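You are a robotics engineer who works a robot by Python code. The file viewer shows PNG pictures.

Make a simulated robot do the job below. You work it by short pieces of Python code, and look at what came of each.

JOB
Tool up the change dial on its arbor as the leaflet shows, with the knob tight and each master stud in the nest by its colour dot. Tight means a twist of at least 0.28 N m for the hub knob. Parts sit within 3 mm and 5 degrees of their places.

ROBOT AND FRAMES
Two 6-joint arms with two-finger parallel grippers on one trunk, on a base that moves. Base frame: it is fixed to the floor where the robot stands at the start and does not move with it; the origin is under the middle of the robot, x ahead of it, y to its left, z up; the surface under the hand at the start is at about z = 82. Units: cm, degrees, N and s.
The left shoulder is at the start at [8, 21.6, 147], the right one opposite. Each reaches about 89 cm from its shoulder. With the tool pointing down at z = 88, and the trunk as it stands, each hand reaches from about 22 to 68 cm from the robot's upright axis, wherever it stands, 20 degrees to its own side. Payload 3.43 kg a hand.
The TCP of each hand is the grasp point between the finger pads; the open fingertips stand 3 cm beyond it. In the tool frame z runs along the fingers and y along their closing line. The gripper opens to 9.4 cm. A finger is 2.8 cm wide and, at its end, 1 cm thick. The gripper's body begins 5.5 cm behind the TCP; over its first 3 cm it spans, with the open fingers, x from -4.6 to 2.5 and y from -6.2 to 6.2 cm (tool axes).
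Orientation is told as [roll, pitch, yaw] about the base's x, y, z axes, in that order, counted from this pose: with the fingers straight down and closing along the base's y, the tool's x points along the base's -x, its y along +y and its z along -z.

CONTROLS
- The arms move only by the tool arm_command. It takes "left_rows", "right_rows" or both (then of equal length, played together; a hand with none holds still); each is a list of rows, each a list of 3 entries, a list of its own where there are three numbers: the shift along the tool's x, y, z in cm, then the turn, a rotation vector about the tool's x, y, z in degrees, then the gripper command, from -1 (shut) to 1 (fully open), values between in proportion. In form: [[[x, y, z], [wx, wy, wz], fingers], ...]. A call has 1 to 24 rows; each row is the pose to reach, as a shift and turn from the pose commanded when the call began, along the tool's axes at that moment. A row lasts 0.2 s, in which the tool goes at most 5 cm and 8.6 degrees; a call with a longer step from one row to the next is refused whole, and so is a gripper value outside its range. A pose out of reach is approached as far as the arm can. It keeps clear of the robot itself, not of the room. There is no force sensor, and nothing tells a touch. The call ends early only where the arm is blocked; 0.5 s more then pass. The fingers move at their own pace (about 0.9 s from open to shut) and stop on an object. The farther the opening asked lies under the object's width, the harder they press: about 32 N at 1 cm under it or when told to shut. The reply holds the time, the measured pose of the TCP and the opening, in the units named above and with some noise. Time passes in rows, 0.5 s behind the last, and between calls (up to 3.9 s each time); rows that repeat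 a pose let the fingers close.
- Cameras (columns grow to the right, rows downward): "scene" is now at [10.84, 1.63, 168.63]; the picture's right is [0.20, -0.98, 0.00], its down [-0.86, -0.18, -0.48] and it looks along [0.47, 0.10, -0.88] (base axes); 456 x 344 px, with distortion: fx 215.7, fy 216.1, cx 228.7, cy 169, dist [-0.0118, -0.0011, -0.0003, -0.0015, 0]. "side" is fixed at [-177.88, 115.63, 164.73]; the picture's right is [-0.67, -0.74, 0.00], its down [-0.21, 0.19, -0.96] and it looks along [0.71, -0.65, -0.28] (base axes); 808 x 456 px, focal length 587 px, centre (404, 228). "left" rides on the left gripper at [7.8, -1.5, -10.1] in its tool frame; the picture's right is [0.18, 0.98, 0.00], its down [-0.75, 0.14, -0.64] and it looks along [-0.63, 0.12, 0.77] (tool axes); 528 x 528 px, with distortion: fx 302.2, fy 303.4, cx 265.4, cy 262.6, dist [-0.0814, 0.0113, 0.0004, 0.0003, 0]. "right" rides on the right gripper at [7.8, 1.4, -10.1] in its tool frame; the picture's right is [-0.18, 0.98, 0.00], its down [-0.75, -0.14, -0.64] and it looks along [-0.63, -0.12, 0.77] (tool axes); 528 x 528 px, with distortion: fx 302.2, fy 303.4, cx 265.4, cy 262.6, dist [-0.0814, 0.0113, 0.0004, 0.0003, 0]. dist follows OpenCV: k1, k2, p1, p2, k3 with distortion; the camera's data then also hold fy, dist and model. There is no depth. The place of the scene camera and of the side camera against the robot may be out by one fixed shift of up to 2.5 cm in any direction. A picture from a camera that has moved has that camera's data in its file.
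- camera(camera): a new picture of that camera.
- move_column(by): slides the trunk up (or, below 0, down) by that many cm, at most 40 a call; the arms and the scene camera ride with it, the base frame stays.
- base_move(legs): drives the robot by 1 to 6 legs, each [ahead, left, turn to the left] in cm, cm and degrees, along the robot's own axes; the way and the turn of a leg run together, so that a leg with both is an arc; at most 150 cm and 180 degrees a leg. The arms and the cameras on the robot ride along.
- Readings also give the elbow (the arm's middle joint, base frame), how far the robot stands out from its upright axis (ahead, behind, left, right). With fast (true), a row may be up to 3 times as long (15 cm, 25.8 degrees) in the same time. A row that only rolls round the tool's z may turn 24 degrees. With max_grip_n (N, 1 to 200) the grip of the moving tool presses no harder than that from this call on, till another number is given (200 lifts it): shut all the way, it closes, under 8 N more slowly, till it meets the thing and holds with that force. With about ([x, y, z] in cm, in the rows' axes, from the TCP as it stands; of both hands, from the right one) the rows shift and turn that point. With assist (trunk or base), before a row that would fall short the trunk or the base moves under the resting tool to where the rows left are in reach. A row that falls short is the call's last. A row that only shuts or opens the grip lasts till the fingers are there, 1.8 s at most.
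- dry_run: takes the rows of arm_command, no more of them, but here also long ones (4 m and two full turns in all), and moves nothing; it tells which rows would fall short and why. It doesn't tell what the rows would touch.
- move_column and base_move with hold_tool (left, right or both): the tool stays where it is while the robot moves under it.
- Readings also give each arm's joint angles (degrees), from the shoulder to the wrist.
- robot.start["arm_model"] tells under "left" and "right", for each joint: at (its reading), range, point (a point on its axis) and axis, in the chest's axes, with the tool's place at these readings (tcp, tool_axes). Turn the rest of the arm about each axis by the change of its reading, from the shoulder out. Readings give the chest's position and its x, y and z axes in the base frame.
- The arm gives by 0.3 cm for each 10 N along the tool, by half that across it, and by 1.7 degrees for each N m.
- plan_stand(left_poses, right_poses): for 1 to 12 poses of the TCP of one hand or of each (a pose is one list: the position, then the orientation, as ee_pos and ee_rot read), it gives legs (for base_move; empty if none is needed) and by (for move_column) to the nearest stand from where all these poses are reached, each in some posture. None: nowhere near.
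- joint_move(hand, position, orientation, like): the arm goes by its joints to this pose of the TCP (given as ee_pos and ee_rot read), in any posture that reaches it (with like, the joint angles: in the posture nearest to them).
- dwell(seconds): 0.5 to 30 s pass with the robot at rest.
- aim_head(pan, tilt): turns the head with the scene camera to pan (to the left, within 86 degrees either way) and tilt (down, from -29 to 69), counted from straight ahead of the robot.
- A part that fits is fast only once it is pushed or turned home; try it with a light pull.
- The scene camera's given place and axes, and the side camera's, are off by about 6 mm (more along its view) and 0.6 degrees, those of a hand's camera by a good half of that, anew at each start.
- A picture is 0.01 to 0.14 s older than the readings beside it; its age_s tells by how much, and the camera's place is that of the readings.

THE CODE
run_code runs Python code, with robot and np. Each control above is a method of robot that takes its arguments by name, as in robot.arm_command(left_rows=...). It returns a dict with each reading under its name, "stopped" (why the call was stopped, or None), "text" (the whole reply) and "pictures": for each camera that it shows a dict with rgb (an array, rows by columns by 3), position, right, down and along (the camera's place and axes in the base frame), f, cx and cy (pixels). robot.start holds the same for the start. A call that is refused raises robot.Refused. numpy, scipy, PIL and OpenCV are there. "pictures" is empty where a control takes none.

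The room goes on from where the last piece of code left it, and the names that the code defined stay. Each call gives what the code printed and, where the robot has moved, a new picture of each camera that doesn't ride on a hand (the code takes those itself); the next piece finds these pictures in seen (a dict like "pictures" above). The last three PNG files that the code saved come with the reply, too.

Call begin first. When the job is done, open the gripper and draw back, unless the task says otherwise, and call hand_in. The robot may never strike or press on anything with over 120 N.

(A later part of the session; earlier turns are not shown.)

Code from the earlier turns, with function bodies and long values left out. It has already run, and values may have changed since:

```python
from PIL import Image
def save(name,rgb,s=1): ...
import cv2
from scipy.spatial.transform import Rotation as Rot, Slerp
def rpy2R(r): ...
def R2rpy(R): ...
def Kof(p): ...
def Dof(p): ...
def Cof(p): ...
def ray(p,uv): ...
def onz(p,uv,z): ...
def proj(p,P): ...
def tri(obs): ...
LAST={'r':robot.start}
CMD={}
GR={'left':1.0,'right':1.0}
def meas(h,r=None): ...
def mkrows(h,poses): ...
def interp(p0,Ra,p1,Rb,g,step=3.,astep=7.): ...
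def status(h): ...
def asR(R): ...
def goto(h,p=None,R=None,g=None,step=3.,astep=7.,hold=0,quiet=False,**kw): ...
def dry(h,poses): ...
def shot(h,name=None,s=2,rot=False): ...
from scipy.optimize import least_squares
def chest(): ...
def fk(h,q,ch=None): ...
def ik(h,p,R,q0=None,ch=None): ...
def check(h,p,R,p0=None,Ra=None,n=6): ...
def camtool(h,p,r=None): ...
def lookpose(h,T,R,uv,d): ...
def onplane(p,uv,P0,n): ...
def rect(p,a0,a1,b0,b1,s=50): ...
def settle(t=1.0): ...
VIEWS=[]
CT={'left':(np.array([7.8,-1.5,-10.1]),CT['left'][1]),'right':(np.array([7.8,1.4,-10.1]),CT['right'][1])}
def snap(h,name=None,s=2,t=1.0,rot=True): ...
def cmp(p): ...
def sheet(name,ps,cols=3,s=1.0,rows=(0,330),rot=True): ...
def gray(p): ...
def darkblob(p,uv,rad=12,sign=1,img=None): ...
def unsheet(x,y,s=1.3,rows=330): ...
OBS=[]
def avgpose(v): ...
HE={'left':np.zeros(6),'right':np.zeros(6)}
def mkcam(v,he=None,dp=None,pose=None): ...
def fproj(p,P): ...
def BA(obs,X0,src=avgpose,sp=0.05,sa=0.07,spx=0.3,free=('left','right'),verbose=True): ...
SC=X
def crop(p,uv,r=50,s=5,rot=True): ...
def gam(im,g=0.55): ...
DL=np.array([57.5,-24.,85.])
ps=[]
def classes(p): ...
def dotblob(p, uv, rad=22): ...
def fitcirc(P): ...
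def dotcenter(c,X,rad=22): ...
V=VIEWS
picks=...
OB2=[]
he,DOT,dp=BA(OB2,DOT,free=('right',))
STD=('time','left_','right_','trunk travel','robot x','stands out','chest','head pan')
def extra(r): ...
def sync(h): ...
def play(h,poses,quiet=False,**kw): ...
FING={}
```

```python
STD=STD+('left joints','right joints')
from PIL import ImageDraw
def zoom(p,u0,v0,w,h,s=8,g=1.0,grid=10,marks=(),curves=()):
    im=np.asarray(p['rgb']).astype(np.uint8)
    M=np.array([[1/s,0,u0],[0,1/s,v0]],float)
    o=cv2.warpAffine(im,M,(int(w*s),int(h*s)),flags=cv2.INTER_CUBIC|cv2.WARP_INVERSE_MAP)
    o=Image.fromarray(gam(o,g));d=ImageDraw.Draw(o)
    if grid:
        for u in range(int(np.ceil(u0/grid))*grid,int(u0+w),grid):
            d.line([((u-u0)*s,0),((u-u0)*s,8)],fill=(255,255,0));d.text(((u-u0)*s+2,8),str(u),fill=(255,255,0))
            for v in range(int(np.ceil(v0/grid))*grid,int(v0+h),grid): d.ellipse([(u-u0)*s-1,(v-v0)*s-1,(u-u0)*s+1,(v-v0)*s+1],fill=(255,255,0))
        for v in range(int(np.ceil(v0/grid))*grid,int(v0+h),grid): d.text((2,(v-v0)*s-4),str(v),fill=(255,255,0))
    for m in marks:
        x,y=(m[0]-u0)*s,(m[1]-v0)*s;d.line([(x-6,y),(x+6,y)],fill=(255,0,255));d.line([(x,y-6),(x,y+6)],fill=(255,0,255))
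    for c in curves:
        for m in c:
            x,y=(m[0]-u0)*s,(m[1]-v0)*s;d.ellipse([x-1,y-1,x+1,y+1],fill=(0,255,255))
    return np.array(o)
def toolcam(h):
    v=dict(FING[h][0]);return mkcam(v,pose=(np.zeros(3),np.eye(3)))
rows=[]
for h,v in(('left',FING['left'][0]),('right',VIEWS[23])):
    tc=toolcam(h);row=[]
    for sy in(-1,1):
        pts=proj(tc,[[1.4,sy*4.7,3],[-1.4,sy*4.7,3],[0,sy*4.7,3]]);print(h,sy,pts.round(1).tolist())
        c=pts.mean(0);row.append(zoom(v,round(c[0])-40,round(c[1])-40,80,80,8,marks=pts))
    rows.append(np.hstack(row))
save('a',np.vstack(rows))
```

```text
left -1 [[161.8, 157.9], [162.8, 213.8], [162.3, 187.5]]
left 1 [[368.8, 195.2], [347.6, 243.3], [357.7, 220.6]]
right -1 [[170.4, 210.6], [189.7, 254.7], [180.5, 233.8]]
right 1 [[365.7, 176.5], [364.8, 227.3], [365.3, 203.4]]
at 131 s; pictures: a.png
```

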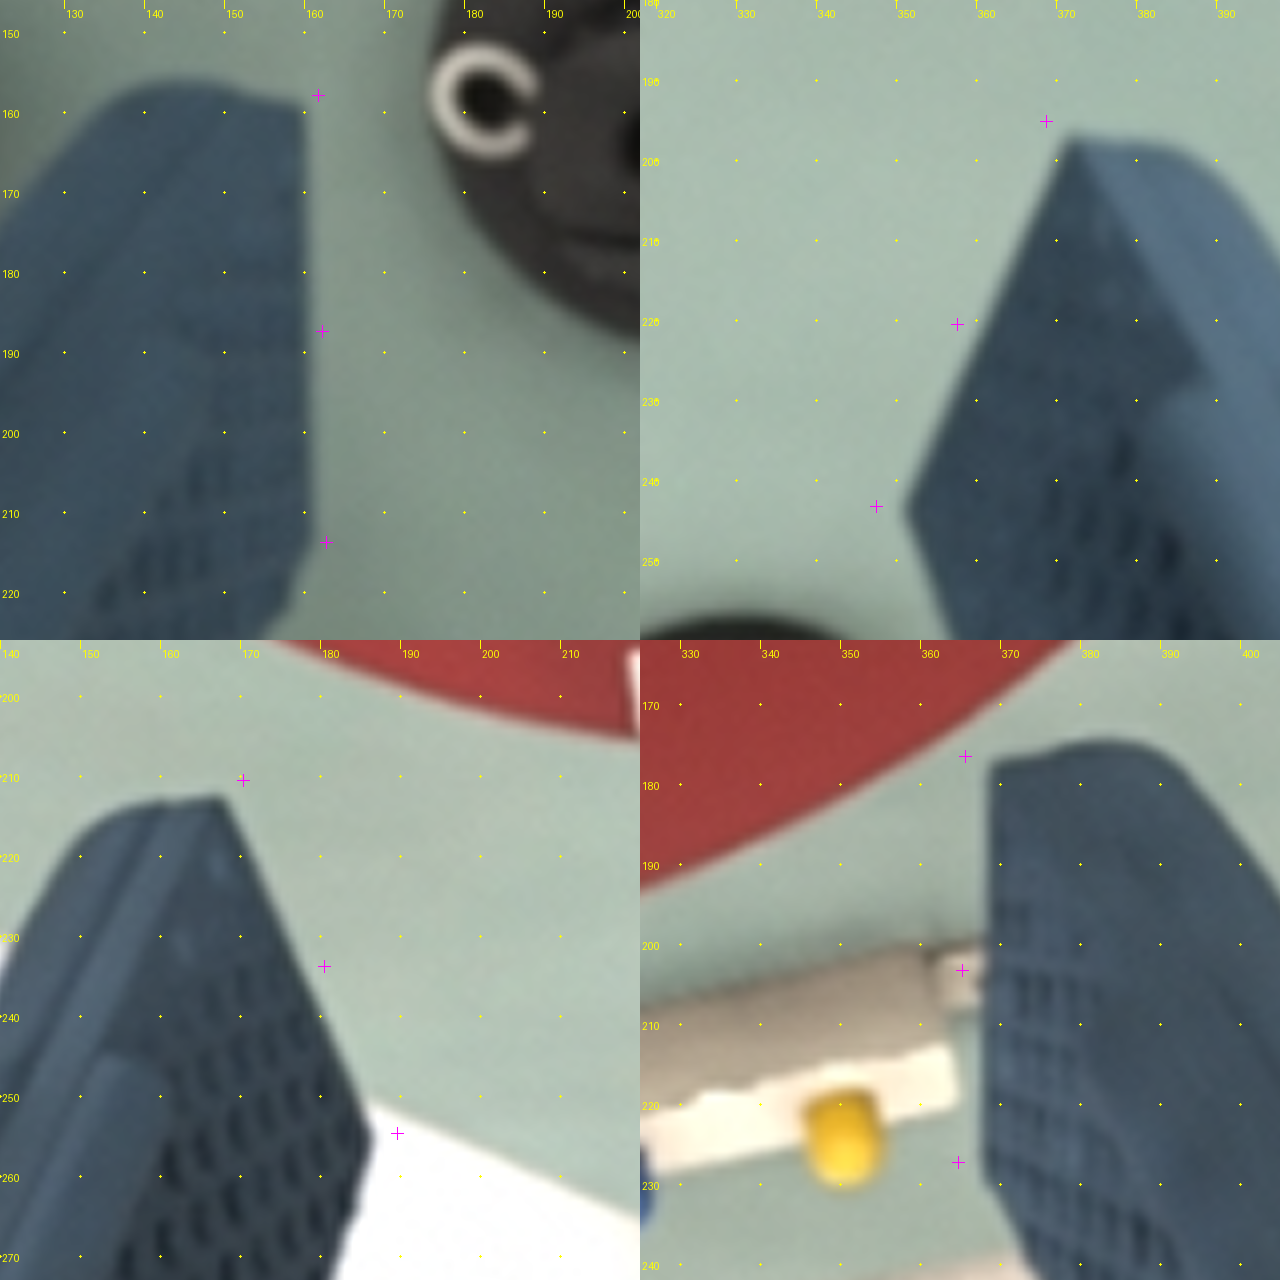

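```python
rows=[]
for h in('left','right'):
    tc=toolcam(h);row=[]
    for i in (3,4):
        v=FING[h][i];o=v['open']/2
        pts=proj(tc,[[1.4,o,3],[1.4,-o,3],[-1.4,o,3],[-1.4,-o,3]]);print(h,o,pts.round(1).tolist())
        c=pts[:2].mean(0);row.append(zoom(v,round(c[0])-40,round(c[1])-20,80,80,8,marks=pts))
    rows.append(np.hstack(row))
save('a',np.vstack(rows))
```

```text
left 0.71 [[285.1, 179.3], [253.6, 173.6], [272.4, 231.0], [244.3, 226.5]]
left 0.0 [[269.5, 176.4], [269.5, 176.4], [258.4, 228.8], [258.4, 228.8]]
right 0.71 [[279.4, 191.0], [249.7, 196.2], [287.9, 239.2], [261.3, 243.3]]
right 0.005 [[264.6, 193.5], [264.4, 193.6], [274.6, 241.2], [274.4, 241.3]]
at 131 s; pictures: a.png
```

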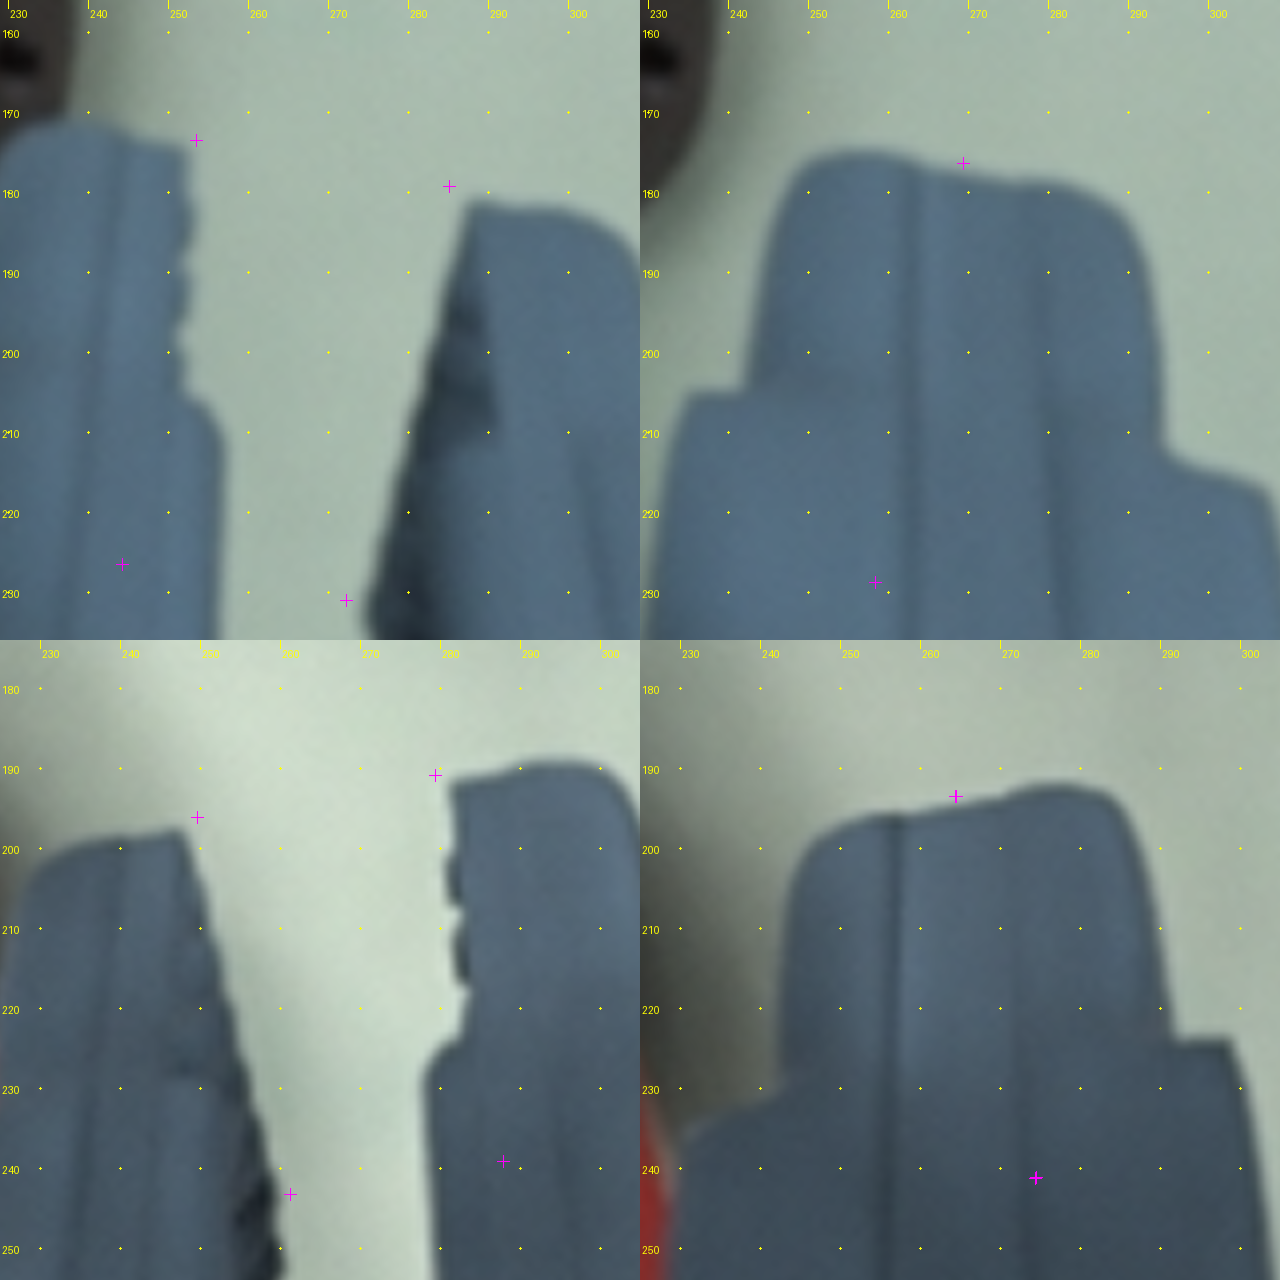

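```python
ps=[]
ARB=np.array([51.25,8.5,88.])
for rpy,uv,d in[([0,-8,30],(265,130),24),([0,-5,80],(265,120),24),([0,0,130],(265,110),23),([0,-5,0],(265,120),22),([0,-5,-50],(265,120),23),([0,-35,20],(265,140),22)]:
    P=lookpose('right',ARB,rpy,uv,d);c=check('right',P,rpy);print(P,c)
    if c[2]>1 and c[1]<0.05:
        goto('right',P,rpy,quiet=True);p=snap('right');cmp(p);ps.append(p)
sheet('a',ps,2,1.3)
```

```text
[ 50.75    8.029 100.957] (array([-35.1,  23.4,   0. ,  84.2,  -0.7, -99.6,   4.9]), 0, 9.3)
35 cam [ 0.24  0.43 -0.1 ] [ 0.09 -0.04 -0.19] ee [ 0.17  0.21 -0.18] [ 0.14 -0.04 -0.19] fk [ 0.16  0.17 -0.01] [ 0.16 -0.16 -0.16] chest [  0.06  -0.04 146.98]
[ 51.626   9.057 101.205] (array([ -33.8,   28.3,    0. ,   76.9,    3.7, -101.7,  -45.4]), 0, 13.3)
36 cam [0.1  0.26 0.01] [-0.1   0.12 -0.25] ee [-0.01  0.11  0.08] [-0.08  0.12 -0.19] fk [ 0.08 -0.    0.1 ] [-0.03  0.1  -0.23] chest [  0.06  -0.04 146.98]
[ 49.909  10.767 100.283] (array([ -37.7,   29.7,    0. ,   73.2,   -0. , -102.8,  -92.3]), 0, 12.2)
37 cam [0.04 0.12 0.11] [ 0.01 -0.17 -0.1 ] ee [0.12 0.11 0.08] [ 0.  -0.  -0.1] fk [ 0.07 -0.03  0.05] [-0.01 -0.13 -0.12] chest [  0.06  -0.05 146.98]
[52.534  8.132 99.322] (array([-34.9,  27.9,   0. ,  74.2,  -2.9, -98. ,  34.4]), 0, 13.1)
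38 cam [0.17 0.18 0.19] [ 0.07 -0.15 -0.11] ee [0.12 0.08 0.04] [ 0.2  -0.2  -0.08] fk [ 0.01 -0.03  0.13] [ 0.18 -0.1  -0.09] chest [  0.06  -0.04 146.98]
[ 51.614   7.567 100.264] (array([ -35.8,   28.5,    0. ,   74.9,   -5.1, -103. ,   84.6]), 0, 12.0)
39 cam [0.14 0.25 0.06] [ 0.03 -0.14 -0.25] ee [0.14 0.07 0.05] [ 0.04 -0.36 -0.07] fk [0.09 0.03 0.11] [ 0.03 -0.33 -0.1 ] chest [  0.06  -0.04 146.98]
[46.329  6.546 97.507] (array([-41.5,   1.5,   0. , 101.3, -12.9, -70.2,  22.4]), 0, 15.1)
40 cam [0.02 0.2  0.01] [ 0.08 -0.05 -0.07] ee [0.04 0.16 0.01] [ 0.22 -0.13 -0.08] fk [ 0.04 -0.    0.13] [ 0.17 -0.03 -0.16] chest [  0.05  -0.05 146.98]
at 152 s; pictures: scene, side, a.png
```

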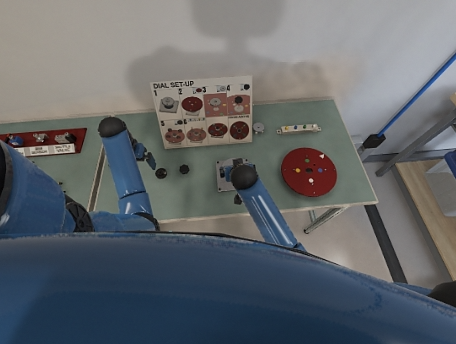

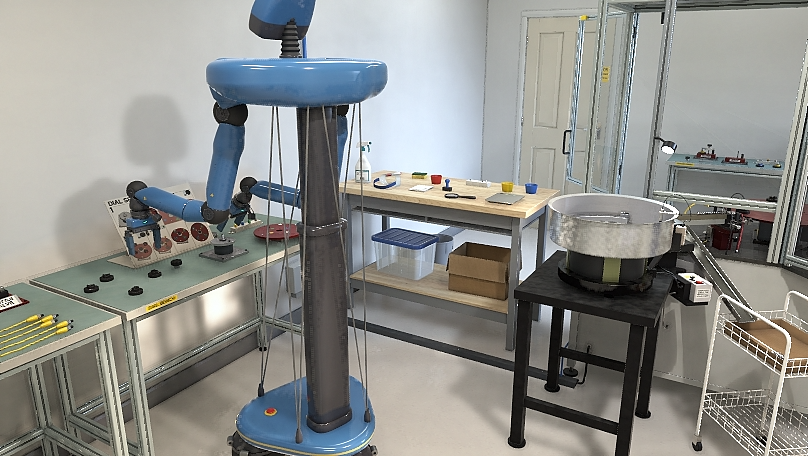

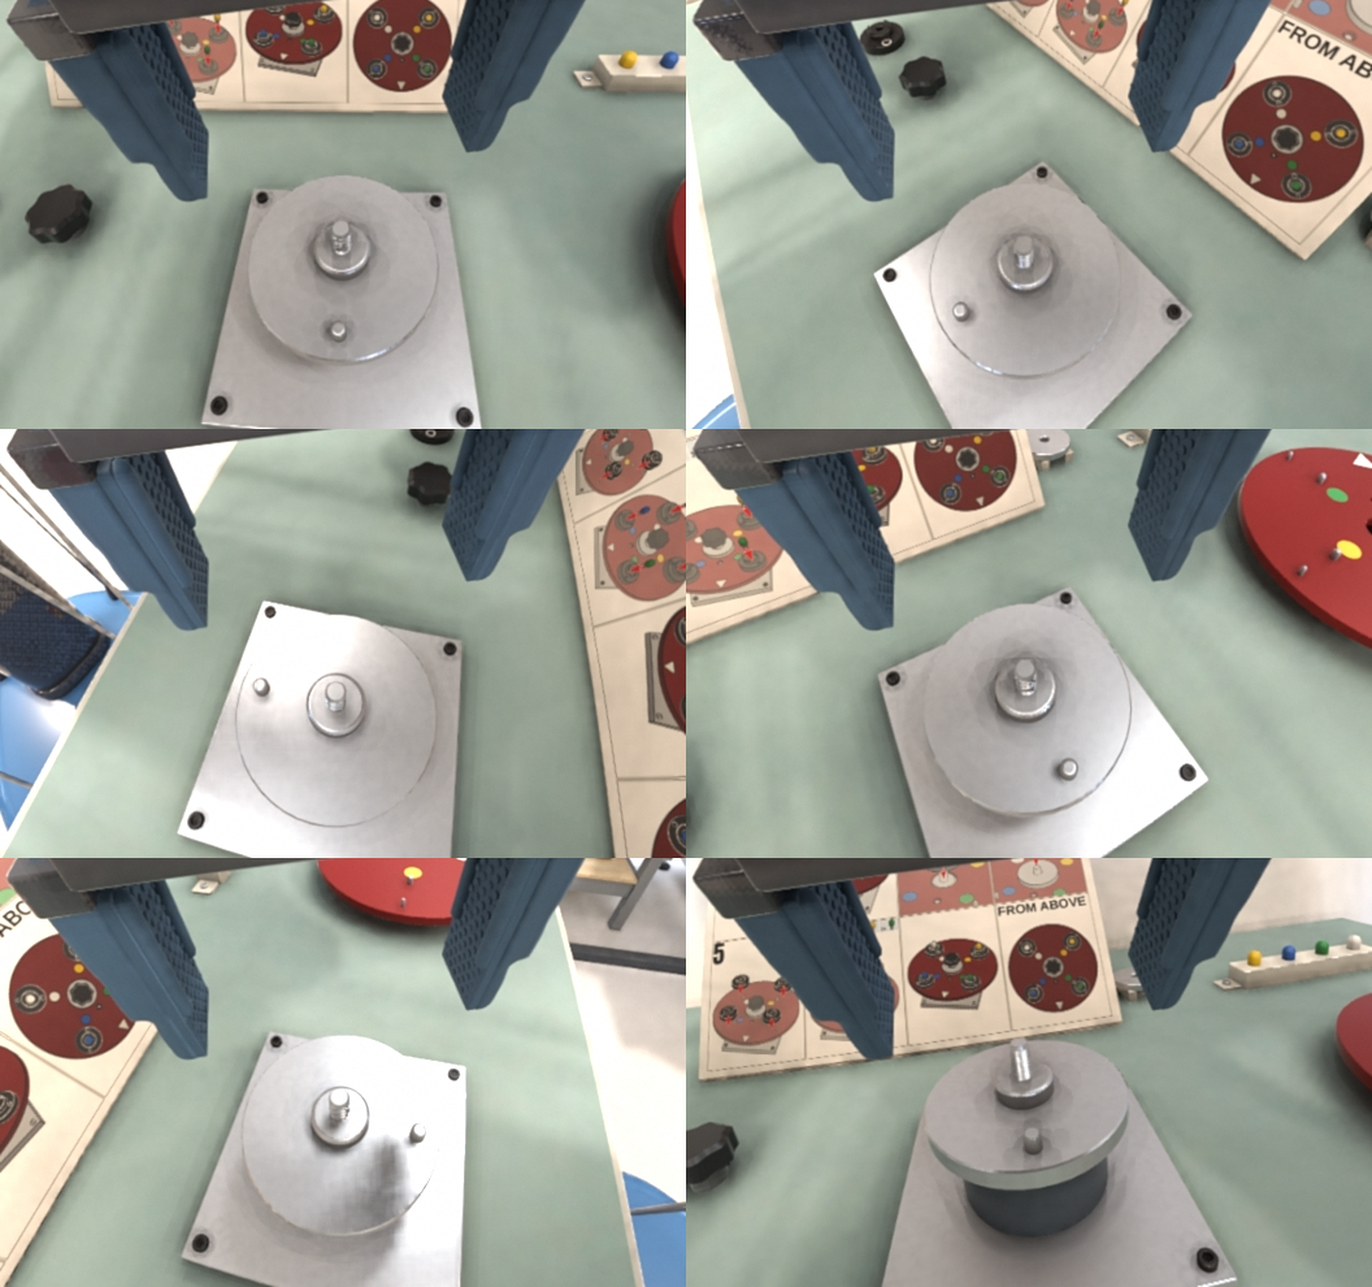

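```python
OA=[o for o in OBS if (o[0],o[1]) not in[(2,1),(4,1),(5,1),(1,3)]]
for v in VIEWS[35:41]+[VIEWS[28]]:
    c=mkcam(v)
    for k,X in enumerate(SC):
        uv=proj(c,X)
        if uv[1]>260: continue
        b=darkblob(c,uv,12)
        if b and np.linalg.norm(b[0]-uv)<4 and b[2]>90: OA.append((v['id'],k,b[0]));print(v['id'],k,(b[0]-uv).round(1),end='|')
OD=[(i,k+4,uv) for i,k,uv in OB2]
for k,X in enumerate(DOT):
    d=dotcenter(mkcam(VIEWS[28]),X,16);print(d)
    if d[2]<0.03: OD.append((28,k+4,d[0]))
for k in(0,3):
    d=dotcenter(mkcam(VIEWS[5]),DOT[k],16);print(d)
    if d and d[2]<0.04: OD.append((5,k+4,d[0]))
FP={'left':[(1,-1,9.41,160.2,159.0),(1,1,9.41,371.5,196.7),(-1,-1,9.41,161.3,213),(-1,1,9.41,351,243.7),(1,-1,1.42,252.6,174.4),(1,1,1.42,287.4,181.0)],
'right':[(1,-1,9.41,168.2,212.2),(1,1,9.41,368.6,177.2),(-1,-1,9.41,186.7,255),(-1,1,9.41,367.7,229),(1,-1,1.42,247.9,197.5),(1,1,1.42,281.2,191.5)]}
def BA2(obs,X0,src=avgpose,sp=0.04,sa=0.05,spx=0.25,sf=1e-5):
    ids=sorted({o[0] for o in obs});X0=np.array(X0,float);nX=X0.size
    base={i:src(VIEWS[i]) for i in ids}
    grp={i:([o[1] for o in obs if o[0]==i],np.array([o[2] for o in obs if o[0]==i])) for i in ids}
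    def un(x): return {'left':x[:6],'right':x[6:12]},x[12:15],{'left':x[15],'right':x[16]},x[17:17+nX].reshape(-1,3),x[17+nX:].reshape(-1,6)
    def f(x,px=False):
        he,fg,fs,X,dp=un(x);r=[]
        for j,i in enumerate(ids):
            h=VIEWS[i]['h'];c=mkcam(VIEWS[i],he[h],dp[j],base[i]);c['f']*=1+fs[h];c['fy']*=1+fs[h];r.append(((fproj(c,X[grp[i][0]])-grp[i][1])/spx).ravel())
        if px: return r
        for h in he:
            r.append(he[h]/np.array([.6]*3+[.4]*3));r.append([fs[h]/sf])
            c=mkcam(FING[h][0],he[h],pose=(np.zeros(3),np.eye(3)));c['f']*=1+fs[h];c['fy']*=1+fs[h];F=np.array(FP[h])
            P=np.c_[F[:,0]*fg[0],F[:,1]*(F[:,2]/2+fg[1]),np.full(len(F),fg[2])]
            r.append(((fproj(c,P)-F[:,3:])/0.5).ravel())
        r.append((fg-[1.35,0.08,3.0])/[.1,.1,.05])
        r.append((dp/np.array([sp]*3+[sa]*3)).ravel())
        return np.concatenate(r)
    s=least_squares(f,np.r_[HE['left'],HE['right'],1.35,.08,3,0,0,X0.ravel(),np.zeros(6*len(ids))],loss='soft_l1',f_scale=2)
    he,fg,fs,X,dp=un(s.x);sd=np.sqrt(np.diag(np.linalg.pinv(s.jac.T@s.jac)))
    print('cost',round(s.cost,1),'px rms',(np.sqrt(np.mean(np.concatenate(f(s.x,True))**2))*spx).round(2),'dp rms',np.sqrt((dp**2).mean(0)),'fg',fg,fs,sd[15:17])
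    for k,h in enumerate(he): print(h,he[h],'+-',sd[6*k:6*k+6])
    return he,X,dict(zip(ids,dp))
print()
_,X,_=BA2(OA+OD,np.vstack([SC,DOT]),sf=0.02);print(X)
he,X,DP=BA2(OA+OD,np.vstack([SC,DOT]));print(X)
```

```text
35 1 [-0.5 -0.1]|35 2 [0.  0.2]|35 3 [-0.4 -0.1]|36 1 [-0.7 -0.9]|36 2 [-0.1 -0.1]|36 3 [-0.5 -0.4]|37 0 [ 0.6 -1.3]|37 2 [-0.2 -0.1]|37 3 [-0.8 -0.6]|38 0 [-0.3  0.9]|38 1 [-0.2  0.9]|38 3 [-0.1  1. ]|39 0 [ 0.4 -0. ]|39 1 [0.9 0.5]|39 3 [1.9 0.2]|40 0 [-0.1 -0.8]|28 0 [-0.1  0.6]|28 1 [-0.  1.]|(array([159.468, 248.432]), np.float64(0.9271917004674589), np.float64(0.01125341937700863))
(array([140.364, 286.168]), np.float64(0.9258695932134832), np.float64(0.019082751193702507))
(array([ 79.21 , 264.288]), np.float64(0.9219096099657415), np.float64(0.016506347238549917))
(array([ 90.604, 220.482]), np.float64(0.9486291015067222), np.float64(0.015161479682011496))
(array([79.063, 99.943]), np.float64(0.9789924456854165), np.float64(0.07575588324574856))
(array([25.463, 53.948]), np.float64(0.9456743382558003), np.float64(0.02081414279628237))

cost 27.3 px rms 0.07 dp rms [0.027 0.018 0.017 0.009 0.012 0.007] fg [1.364 0.081 2.987] {'left': np.float64(-0.0006099889820081511), 'right': np.float64(0.0011371458364085477)} [0.004 0.003]
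left [-1.004  0.205  0.56   0.201  0.178 -0.05 ] +- [0.042 0.023 0.077 0.102 0.07  0.053]
right [ 0.012 -0.195  0.316  0.17   0.032  0.229] +- [0.043 0.025 0.066 0.087 0.071 0.051]
[[ 46.851   0.288  83.383]
 [ 59.482   4.069  83.349]
 [ 43.076  12.895  83.407]
 [ 55.705  16.702  83.334]
 [ 57.799 -18.865  85.041]
 [ 63.576 -22.667  85.049]
 [ 59.778 -28.442  85.051]
 [ 54.001 -24.646  85.048]]
cost 27.4 px rms 0.07 dp rms [0.026 0.019 0.017 0.01  0.012 0.007] fg [1.363 0.08  2.987] {'left': np.float64(-7.122024852386569e-09), 'right': np.float64(1.6918018051016393e-08)} [0. 0.]
left [-1.     0.205  0.55   0.21   0.174 -0.051] +- [0.031 0.023 0.041 0.082 0.068 0.053]
right [-0.    -0.197  0.338  0.157  0.032  0.229] +- [0.032 0.025 0.04  0.08  0.071 0.051]
[[ 46.851   0.289  83.386]
 [ 59.479   4.07   83.354]
 [ 43.077  12.895  83.411]
 [ 55.704  16.7    83.339]
 [ 57.799 -18.866  85.042]
 [ 63.575 -22.668  85.05 ]
 [ 59.777 -28.442  85.052]
 [ 54.002 -24.646  85.048]]
at 152 s; pictures: none, as the robot has not moved
```

```python
HE.update(he);SC=X[:4];DOT=X[4:]
def cam(i):
    i=i if isinstance(i,(int,np.integer)) else i['id']
    return mkcam(VIEWS[i],dp=DP.get(i))
AC=SC.mean(0);TH=np.degrees(np.arctan2(*(SC[1]+SC[3]-SC[0]-SC[2])[1::-1]));print(AC,TH)
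DC=DOT.mean(0);print(DC,[np.degrees(np.arctan2(*(d-DC)[1::-1])).round(2) for d in DOT],np.linalg.norm(DOT-DC,axis=1))
def circ(c,r,z,n=60,a0=0,a1=360):
    a=np.radians(np.linspace(a0,a1,n,endpoint=False));return np.c_[c[0]+r*np.cos(a),c[1]+r*np.sin(a),np.full(n,z)]
def zs(c,X,r=40,s=8,g=1.0,curves=(),marks=(),grid=10):
    uv=proj(c,X)
    return zoom(c,round(uv[0])-r,round(uv[1])-r,2*r,2*r,s,g,grid,[proj(c,m) for m in marks],[proj(c,k) for k in curves])
def tile(name,ims,cols=2):
    ims=list(ims)
    while len(ims)%cols: ims.append(np.zeros_like(ims[0]))
    save(name,np.vstack([np.hstack(ims[i:i+cols]) for i in range(0,len(ims),cols)]))
tile('a',[zs(cam(i),[AC[0]-1.2,AC[1]-.4,89.5],55,6) for i in(40,3,38,37)])
```

```text
[51.278  8.489 83.373] 16.719391050040024
[ 58.788 -23.655  85.048] [np.float64(101.67), np.float64(11.66), np.float64(-78.33), np.float64(-168.31)] [4.89  4.888 4.888 4.888]
at 152 s; pictures: a.png
```

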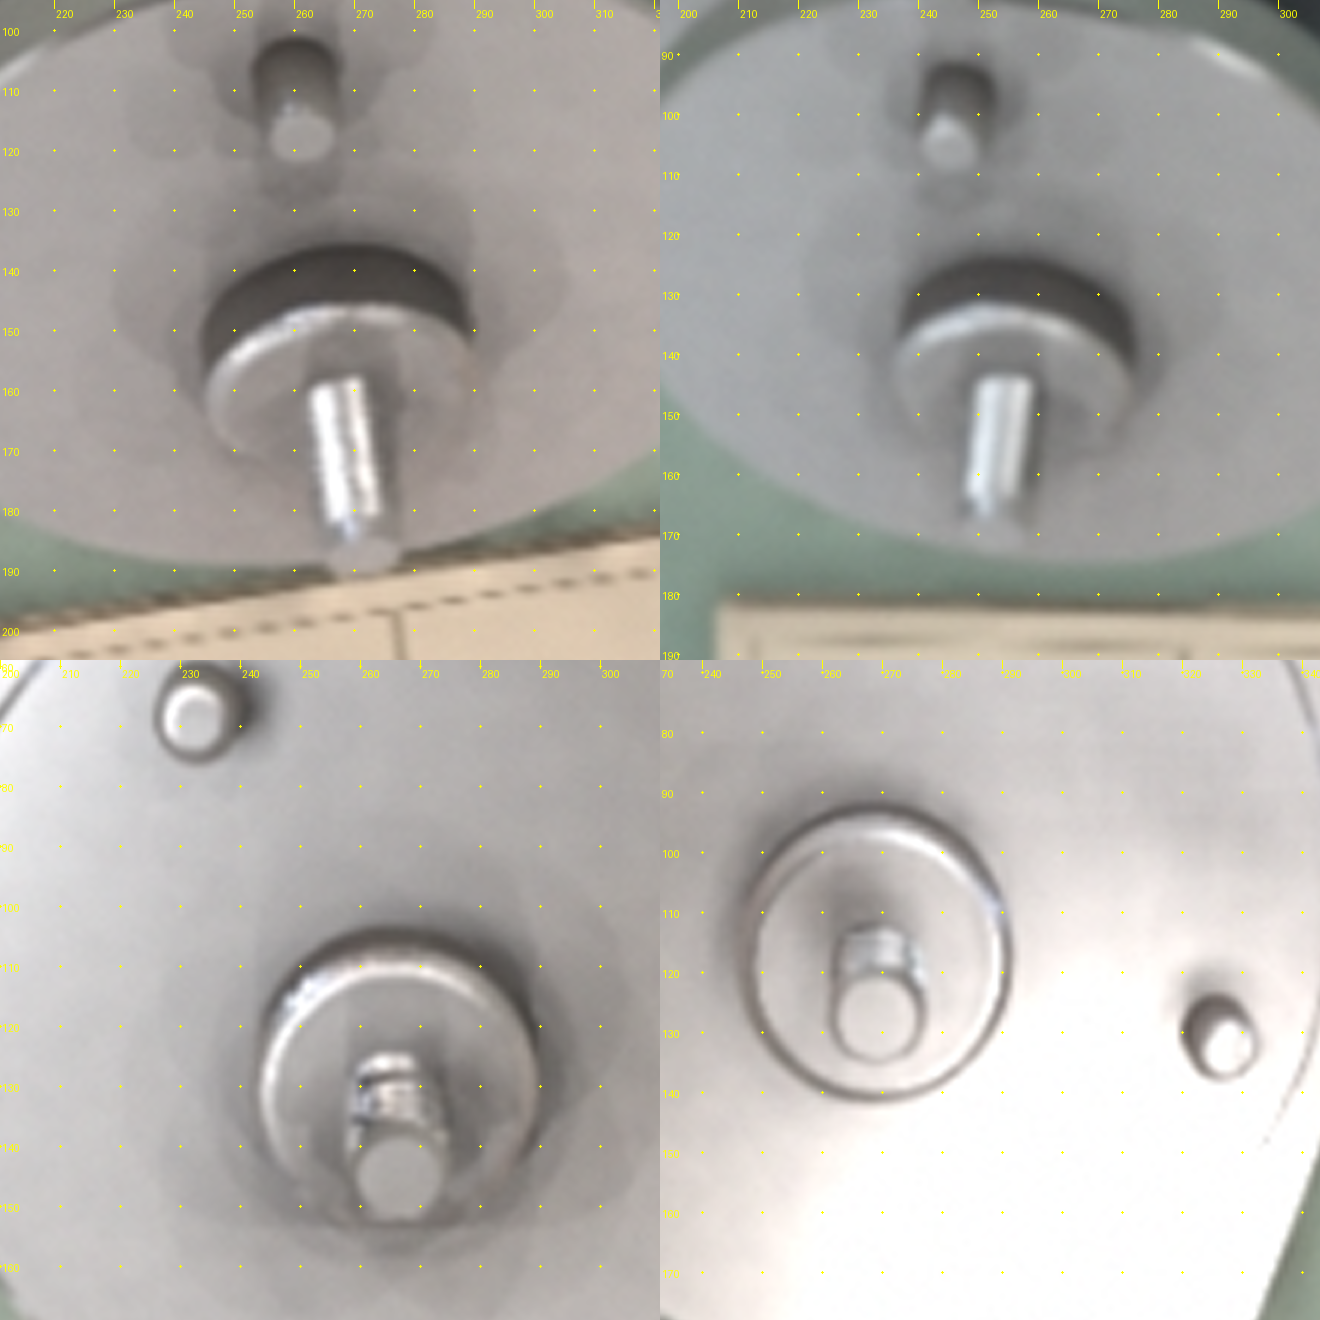

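```python
STUD=tri([(cam(40),(271.5,187.3)),(cam(3),(251.7,169.5)),(cam(38),(266.5,145.3)),(cam(37),(269.2,127.5))]);print(STUD)
PIN=tri([(cam(40),(261.2,117.7)),(cam(3),(245.2,105.7)),(cam(38),(232.5,69.2)),(cam(37),(327,132.3))]);print(PIN)
d=PIN[0]-AC;print(np.linalg.norm(d[:2]),np.degrees(np.arctan2(d[1],d[0])))
def edgefit(cams,c,r,z,arcs=None,w=3,free='xyzr',pol=0,img=gray,n=90,it=3,verbose=True,minmag=3):
    x=np.array([c[0],c[1],z,r],float);fi=[ 'xyzr'.index(k) for k in free]
    for _ in range(it):
        data=[]
        for j,cm in enumerate(cams):
            g=img(cm).astype(np.float32)
            a=np.radians(np.linspace(0,360,n,endpoint=False))
            if arcs is not None:
                t=np.arctan2(cm['position'][1]-x[1],cm['position'][0]-x[0])
                da=np.degrees((a-t+np.pi)%(2*np.pi)-np.pi)
                a=a[(np.abs(da)>=arcs[0])&(np.abs(da)<=arcs[1])]
            P=lambda x,a:np.c_[x[0]+x[3]*np.cos(a),x[1]+x[3]*np.sin(a),np.full(len(a),x[2])]
            uv=fproj(cm,P(x,a));tg=fproj(cm,P(x,a+1e-3))-uv;nr=np.c_[tg[:,1],-tg[:,0]];nr/=np.linalg.norm(nr,axis=1,keepdims=True)
            ce=fproj(cm,x[:3])[0];nr*=np.sign(((uv-ce)*nr).sum(1))[:,None]
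            s=np.arange(-w-.5,w+.51,.25);pts=uv[:,None]+s[None,:,None]*nr[:,None]
            pr=cv2.remap(g,pts[...,0].astype(np.float32),pts[...,1].astype(np.float32),cv2.INTER_CUBIC)
            gr=pr[:,4:]-pr[:,:-4];gr=np.abs(gr) if pol==0 else gr*pol;k=gr.argmax(1);mag=gr.max(1)
            ok=(k>0)&(k<gr.shape[1]-1)&(mag>minmag)&(uv>3).all(1)&(uv<524).all(1)
            kk=np.clip(k,1,gr.shape[1]-2);ii=np.arange(len(k));y0,y1,y2=gr[ii,kk-1],gr[ii,kk],gr[ii,kk+1]
            off=s[kk+2]+.25*np.clip(.5*(y0-y2)/(y0-2*y1+y2-1e-9),-1,1)
            data.append((cm,a[ok],(uv+off[:,None]*nr)[ok],nr[ok]))
        def f(y):
            xx=x.copy();xx[fi]=y
            return np.concatenate([((fproj(cm,P(xx,a))-e)*nr).sum(1) for cm,a,e,nr in data if len(a)])
        s_=least_squares(f,x[fi],loss='cauchy',f_scale=0.4);x[fi]=s_.x
    if verbose: print('circle',x,'n',len(s_.fun),'med',np.median(np.abs(s_.fun)).round(2))
    return x
cs=[cam(i) for i in(0,1,2,3,4,5,6,7,8,9,35,36,37,38,39,40)]
FL=edgefit(cs,AC,5.0,88.3,arcs=(110,180),w=6,it=5)
FL2=edgefit(cs,FL,FL[3],FL[2],w=2,it=3)
BO=edgefit([cam(i) for i in(3,40,0,35,36,38,4)],AC,1.5,FL[2],arcs=(0,70),w=4,pol=1,free='zr')
red=lambda p:(lambda a:a[...,0]-a[...,1])(np.asarray(p['rgb']).astype(float))
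ds=[cam(i) for i in range(15,24)]
DR=edgefit(ds,DC,11.9,85.05,arcs=(100,180),w=8,pol=-1,img=red,it=5)
DB=edgefit(ds,DC,1.55,85.05,arcs=(0,80),w=4,pol=1,img=red,it=5,free='xyr')
tile('a',[zs(cam(i),[AC[0]-1.2,AC[1]-.4,89.5],100,3.3,curves=[circ(FL,FL[3],FL[2]),circ(AC,1.5,FL[2],30),circ(AC,1.5,FL[2]+.8,30),circ(AC,.5,STUD[0][2]-.1,12),circ(PIN[0],.4,FL[2],12)],grid=0) for i in(40,3,38,37)])
```

```text
(array([51.284,  8.472, 91.41 ]), [array([-0.2,  0.3]), array([ 0.5, -0.1]), array([-0.4, -0.1]), array([-0.1, -0. ])])
(array([47.461,  7.331, 89.374]), [array([0. , 0.1]), array([-0. , -0.3]), array([-0.1,  0.4]), array([-0. ,  0.3])])
3.988344922950328 -163.12279681956716
circle [51.267  8.491 88.639  5.112] n 513 med 0.3
circle [51.267  8.497 88.626  5.108] n 1258 med 0.32
circle [51.278  8.489 88.611  1.492] n 241 med 0.16
circle [ 58.788 -23.663  84.962  11.939] n 338 med 0.16
circle [ 58.769 -23.654  85.05    1.557] n 360 med 0.23
at 152 s; pictures: a.png
```

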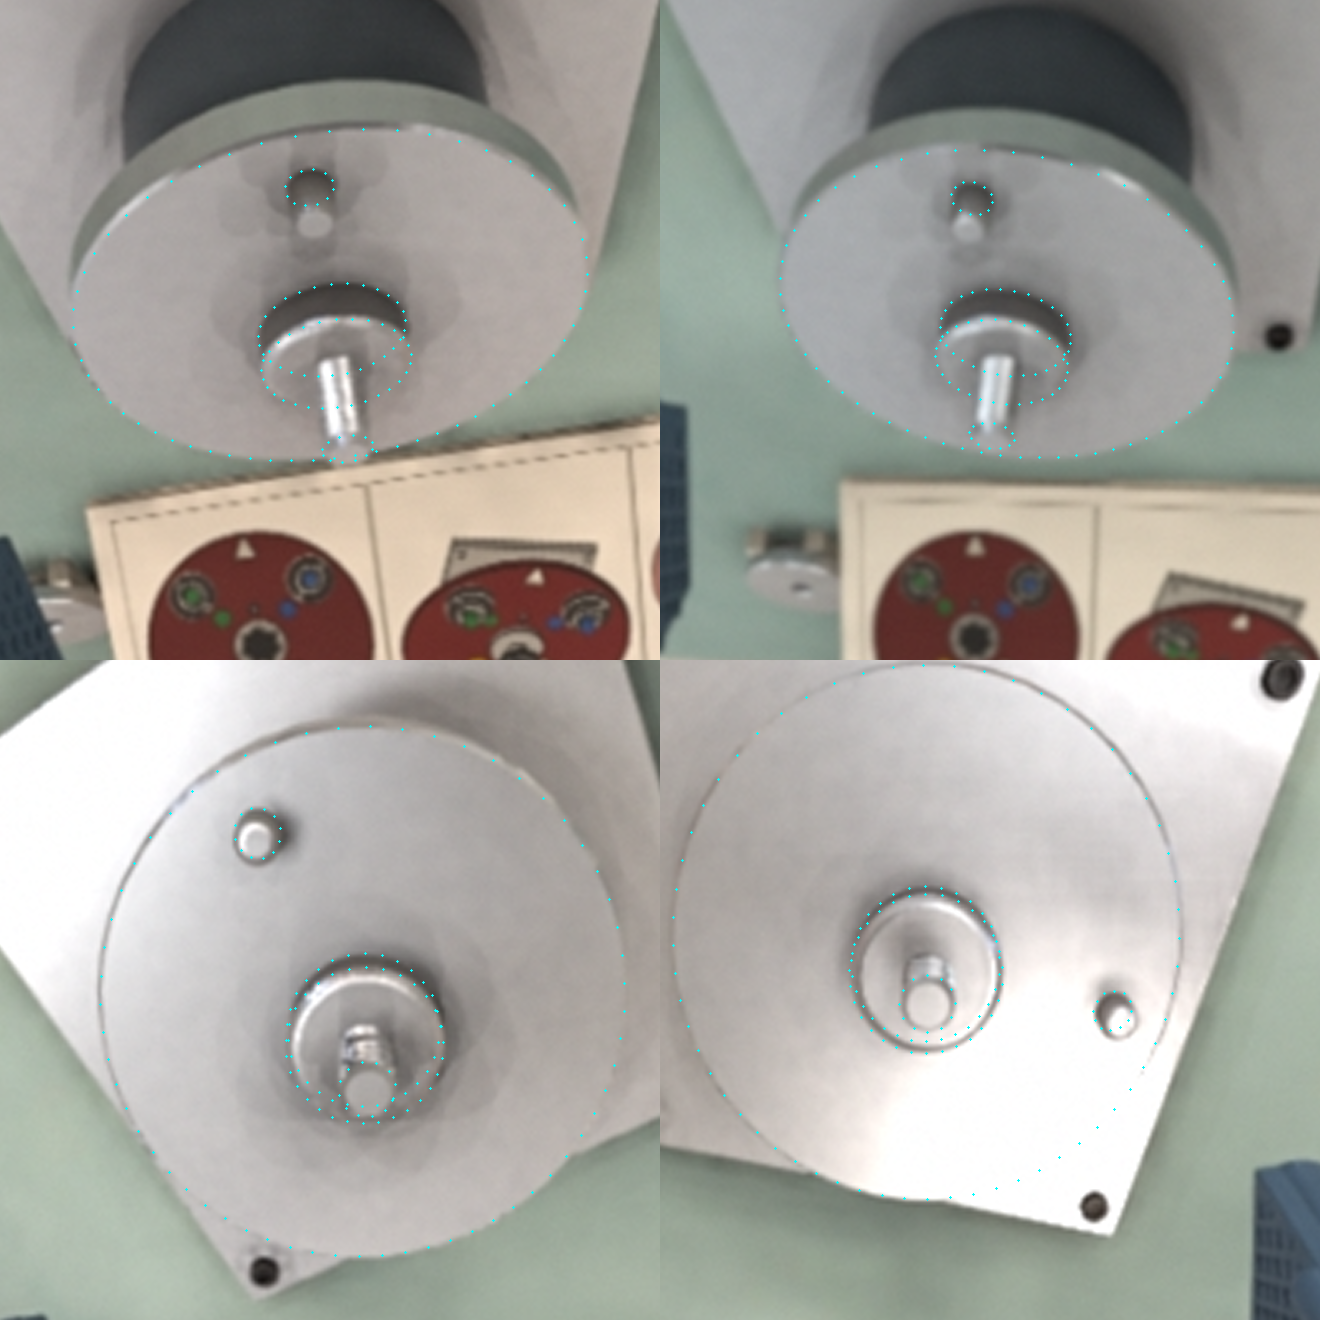

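```python
c24=cam(24)
DBOT=edgefit([c24,cam(23),cam(28)],DC,11.95,84.0,arcs=(0,45),w=6,pol=-1,img=red,it=5,free='z',n=360)
def dpt(r,a,z): return np.array([DC[0]+r*np.cos(np.radians(a)),DC[1]+r*np.sin(np.radians(a)),z])
tile('a',[zoom(c24,130,50,290,160,4.6,0.7,20,curves=[proj(c24,circ(DC,11.95,85.0)),proj(c24,circ(DC,11.95,DBOT[2],90))])],1)
tile('b',[zs(c24,dpt(8.8,-168.3,85.5),30,11),zs(cam(23),dpt(8.8,-168.3,85.5),45,330/45),zs(cam(17),dpt(8.8,-168.3,85.5),45,330/45),zs(cam(20),dpt(8.8,11.66,85.5),45,330/45)])
```

```text
circle [ 58.788 -23.655  84.129  11.95 ] n 224 med 0.43
at 152 s; pictures: a.png, b.png
```

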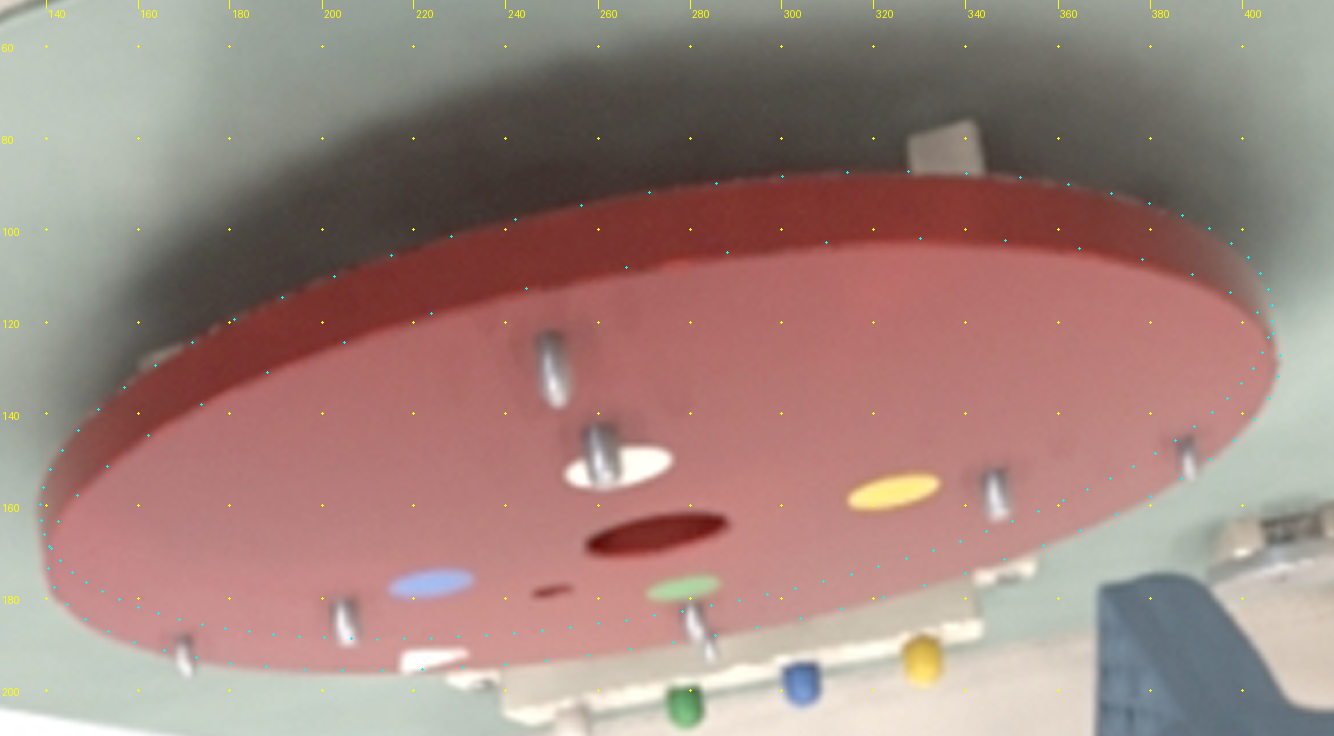

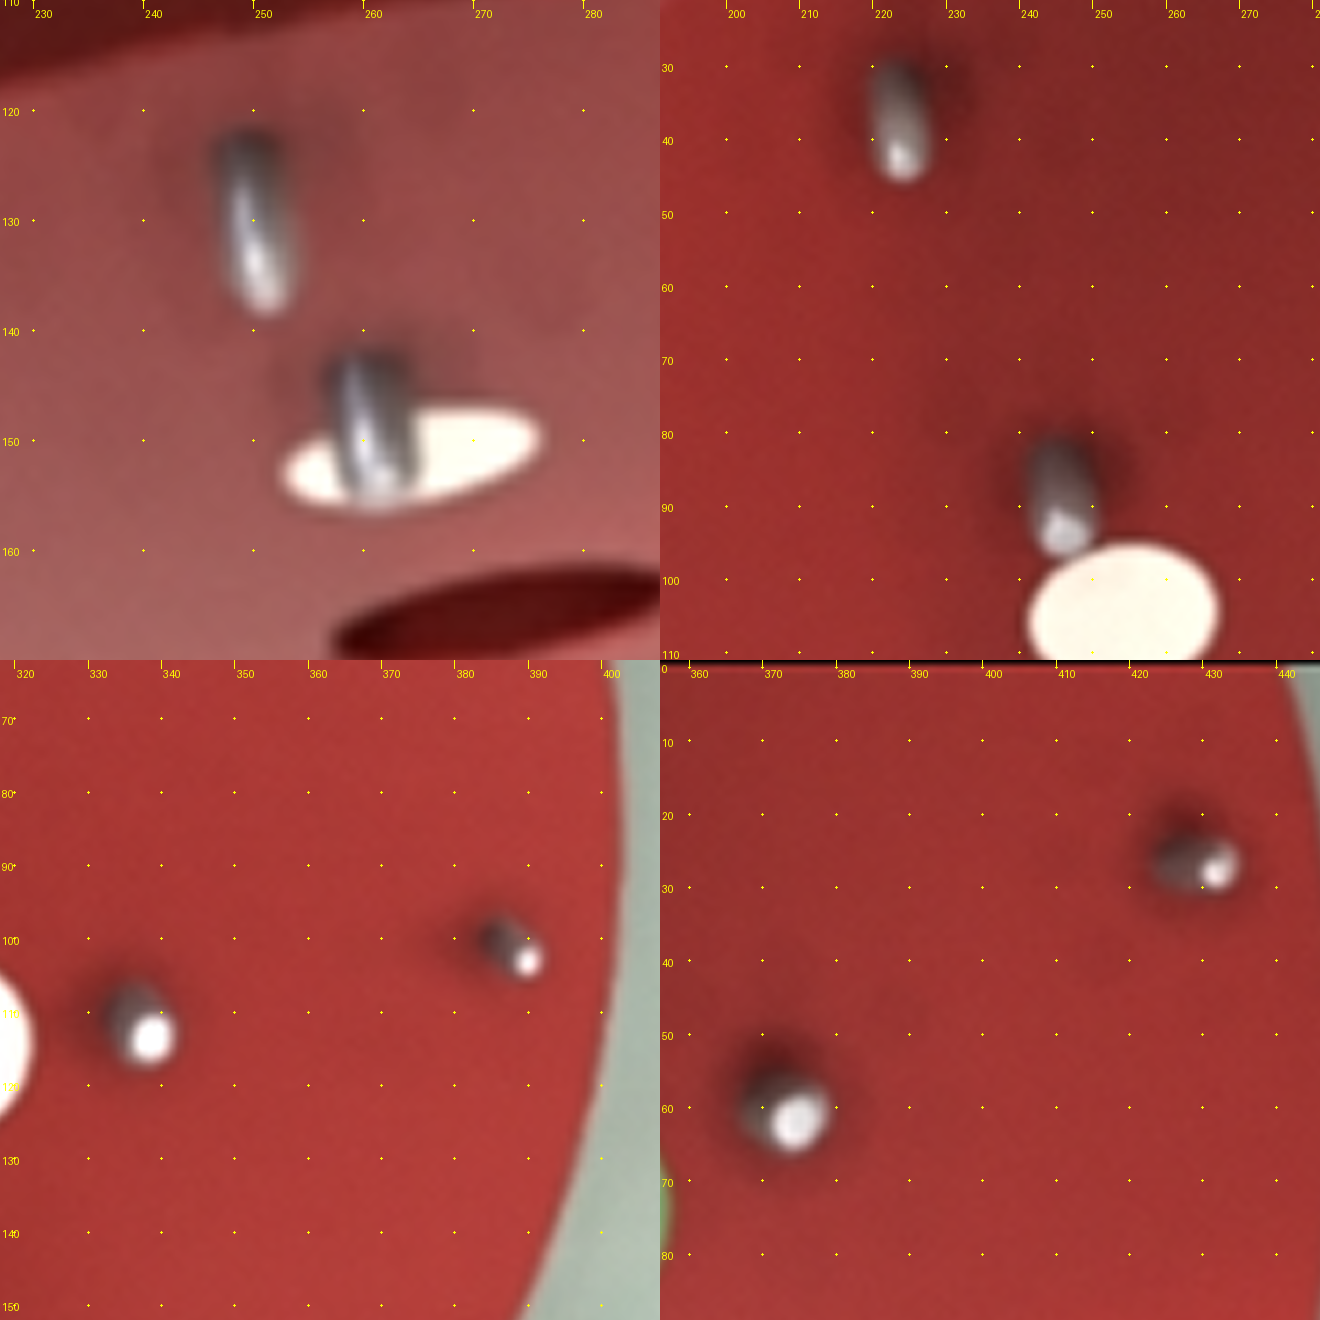

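```python
def pol(X,C=None):
    C=DC if C is None else C;d=X-C;return round(float(np.linalg.norm(d[:2])),3),round(float(np.degrees(np.arctan2(d[1],d[0]))),2),round(float(X[2]),3)
a=tri([(c24,(251.3,137.3)),(cam(23),(224.3,43.6)),(cam(17),(390,103))]);print(a,pol(a[0]))
a=tri([(c24,(261.5,155)),(cam(23),(246.3,94.3)),(cam(17),(338.7,113.5))]);print(a,pol(a[0]))
print(pol(onz(cam(20),(431.8,28),85.85)),pol(onz(cam(20),(374.7,62),85.85)))
U=np.array([np.cos(np.radians(TH)),np.sin(np.radians(TH)),0]);W=np.array([-U[1],U[0],0])
def uv_(X): return np.array([X@U,X@W,X[2]]).round(2)
def xy_(u,v,z): return u*U+v*W+np.array([0,0,z])
print('arb',uv_(AC),'dial',uv_(DC))
# bench corner (far right) and front right corner
V=VIEWS
fr=tri([(cam(22),unsheet(1312,307)),(cam(19),unsheet(577,929)),(cam(20),unsheet(987,868))]);print('front right',fr,uv_(fr[0]))
for z in(82,):
    for i,xy in[(28,(385,850)),(28,(680,720)),(17,(128,600)),(17,(118,850)),(6,(490,60)),(6,(684,400))]:
        print(i,uv_(onz(cam(i),unsheet(*xy),z)))
    print('rail',uv_(onz(c24,(342,76),z)),uv_(onz(c24,(327.5,80.5),z)),uv_(onz(c24,(160,127.5),z)))
tile('a',[zs(cam(i),[DC[0],DC[1],83],45,7,0.5) for i in(17,18,20,16)])
```

```text
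(array([ 48.34 , -25.852,  85.961]), [array([ 0.7, -0.5]), array([-0.9,  0.6]), array([0.1, 0. ])]) (10.676, -168.13, 85.961)
(array([ 52.032, -25.101,  85.955]), [array([ 0.7, -0.3]), array([-0.7,  0.4]), array([ 0.1, -0.1])]) (6.909, -167.92, 85.955)
(10.682, 11.58, 85.85) (6.88, 11.52, 85.85)
arb [51.55 -6.62 83.37] dial [ 49.5  -39.57  85.05]
front right (array([ 51.223, -53.397,  82.074]), [array([-0.7, -0.3]), array([ 2.1, -1.8]), array([-0.1,  1.9])]) [ 33.7  -65.88  82.07]
28 [ 34.1  -20.63  82.  ]
28 [ 33.7  -40.99  82.  ]
17 [ 33.81 -25.85  82.  ]
17 [ 33.89 -43.13  82.  ]
6 [ 33.7  -28.18  82.  ]
6 [33.73  1.76 82.  ]
rail [ 42.31 -32.65  82.  ] [ 42.42 -33.64  82.  ] [ 42.28 -46.74  82.  ]
at 152 s; pictures: a.png
```

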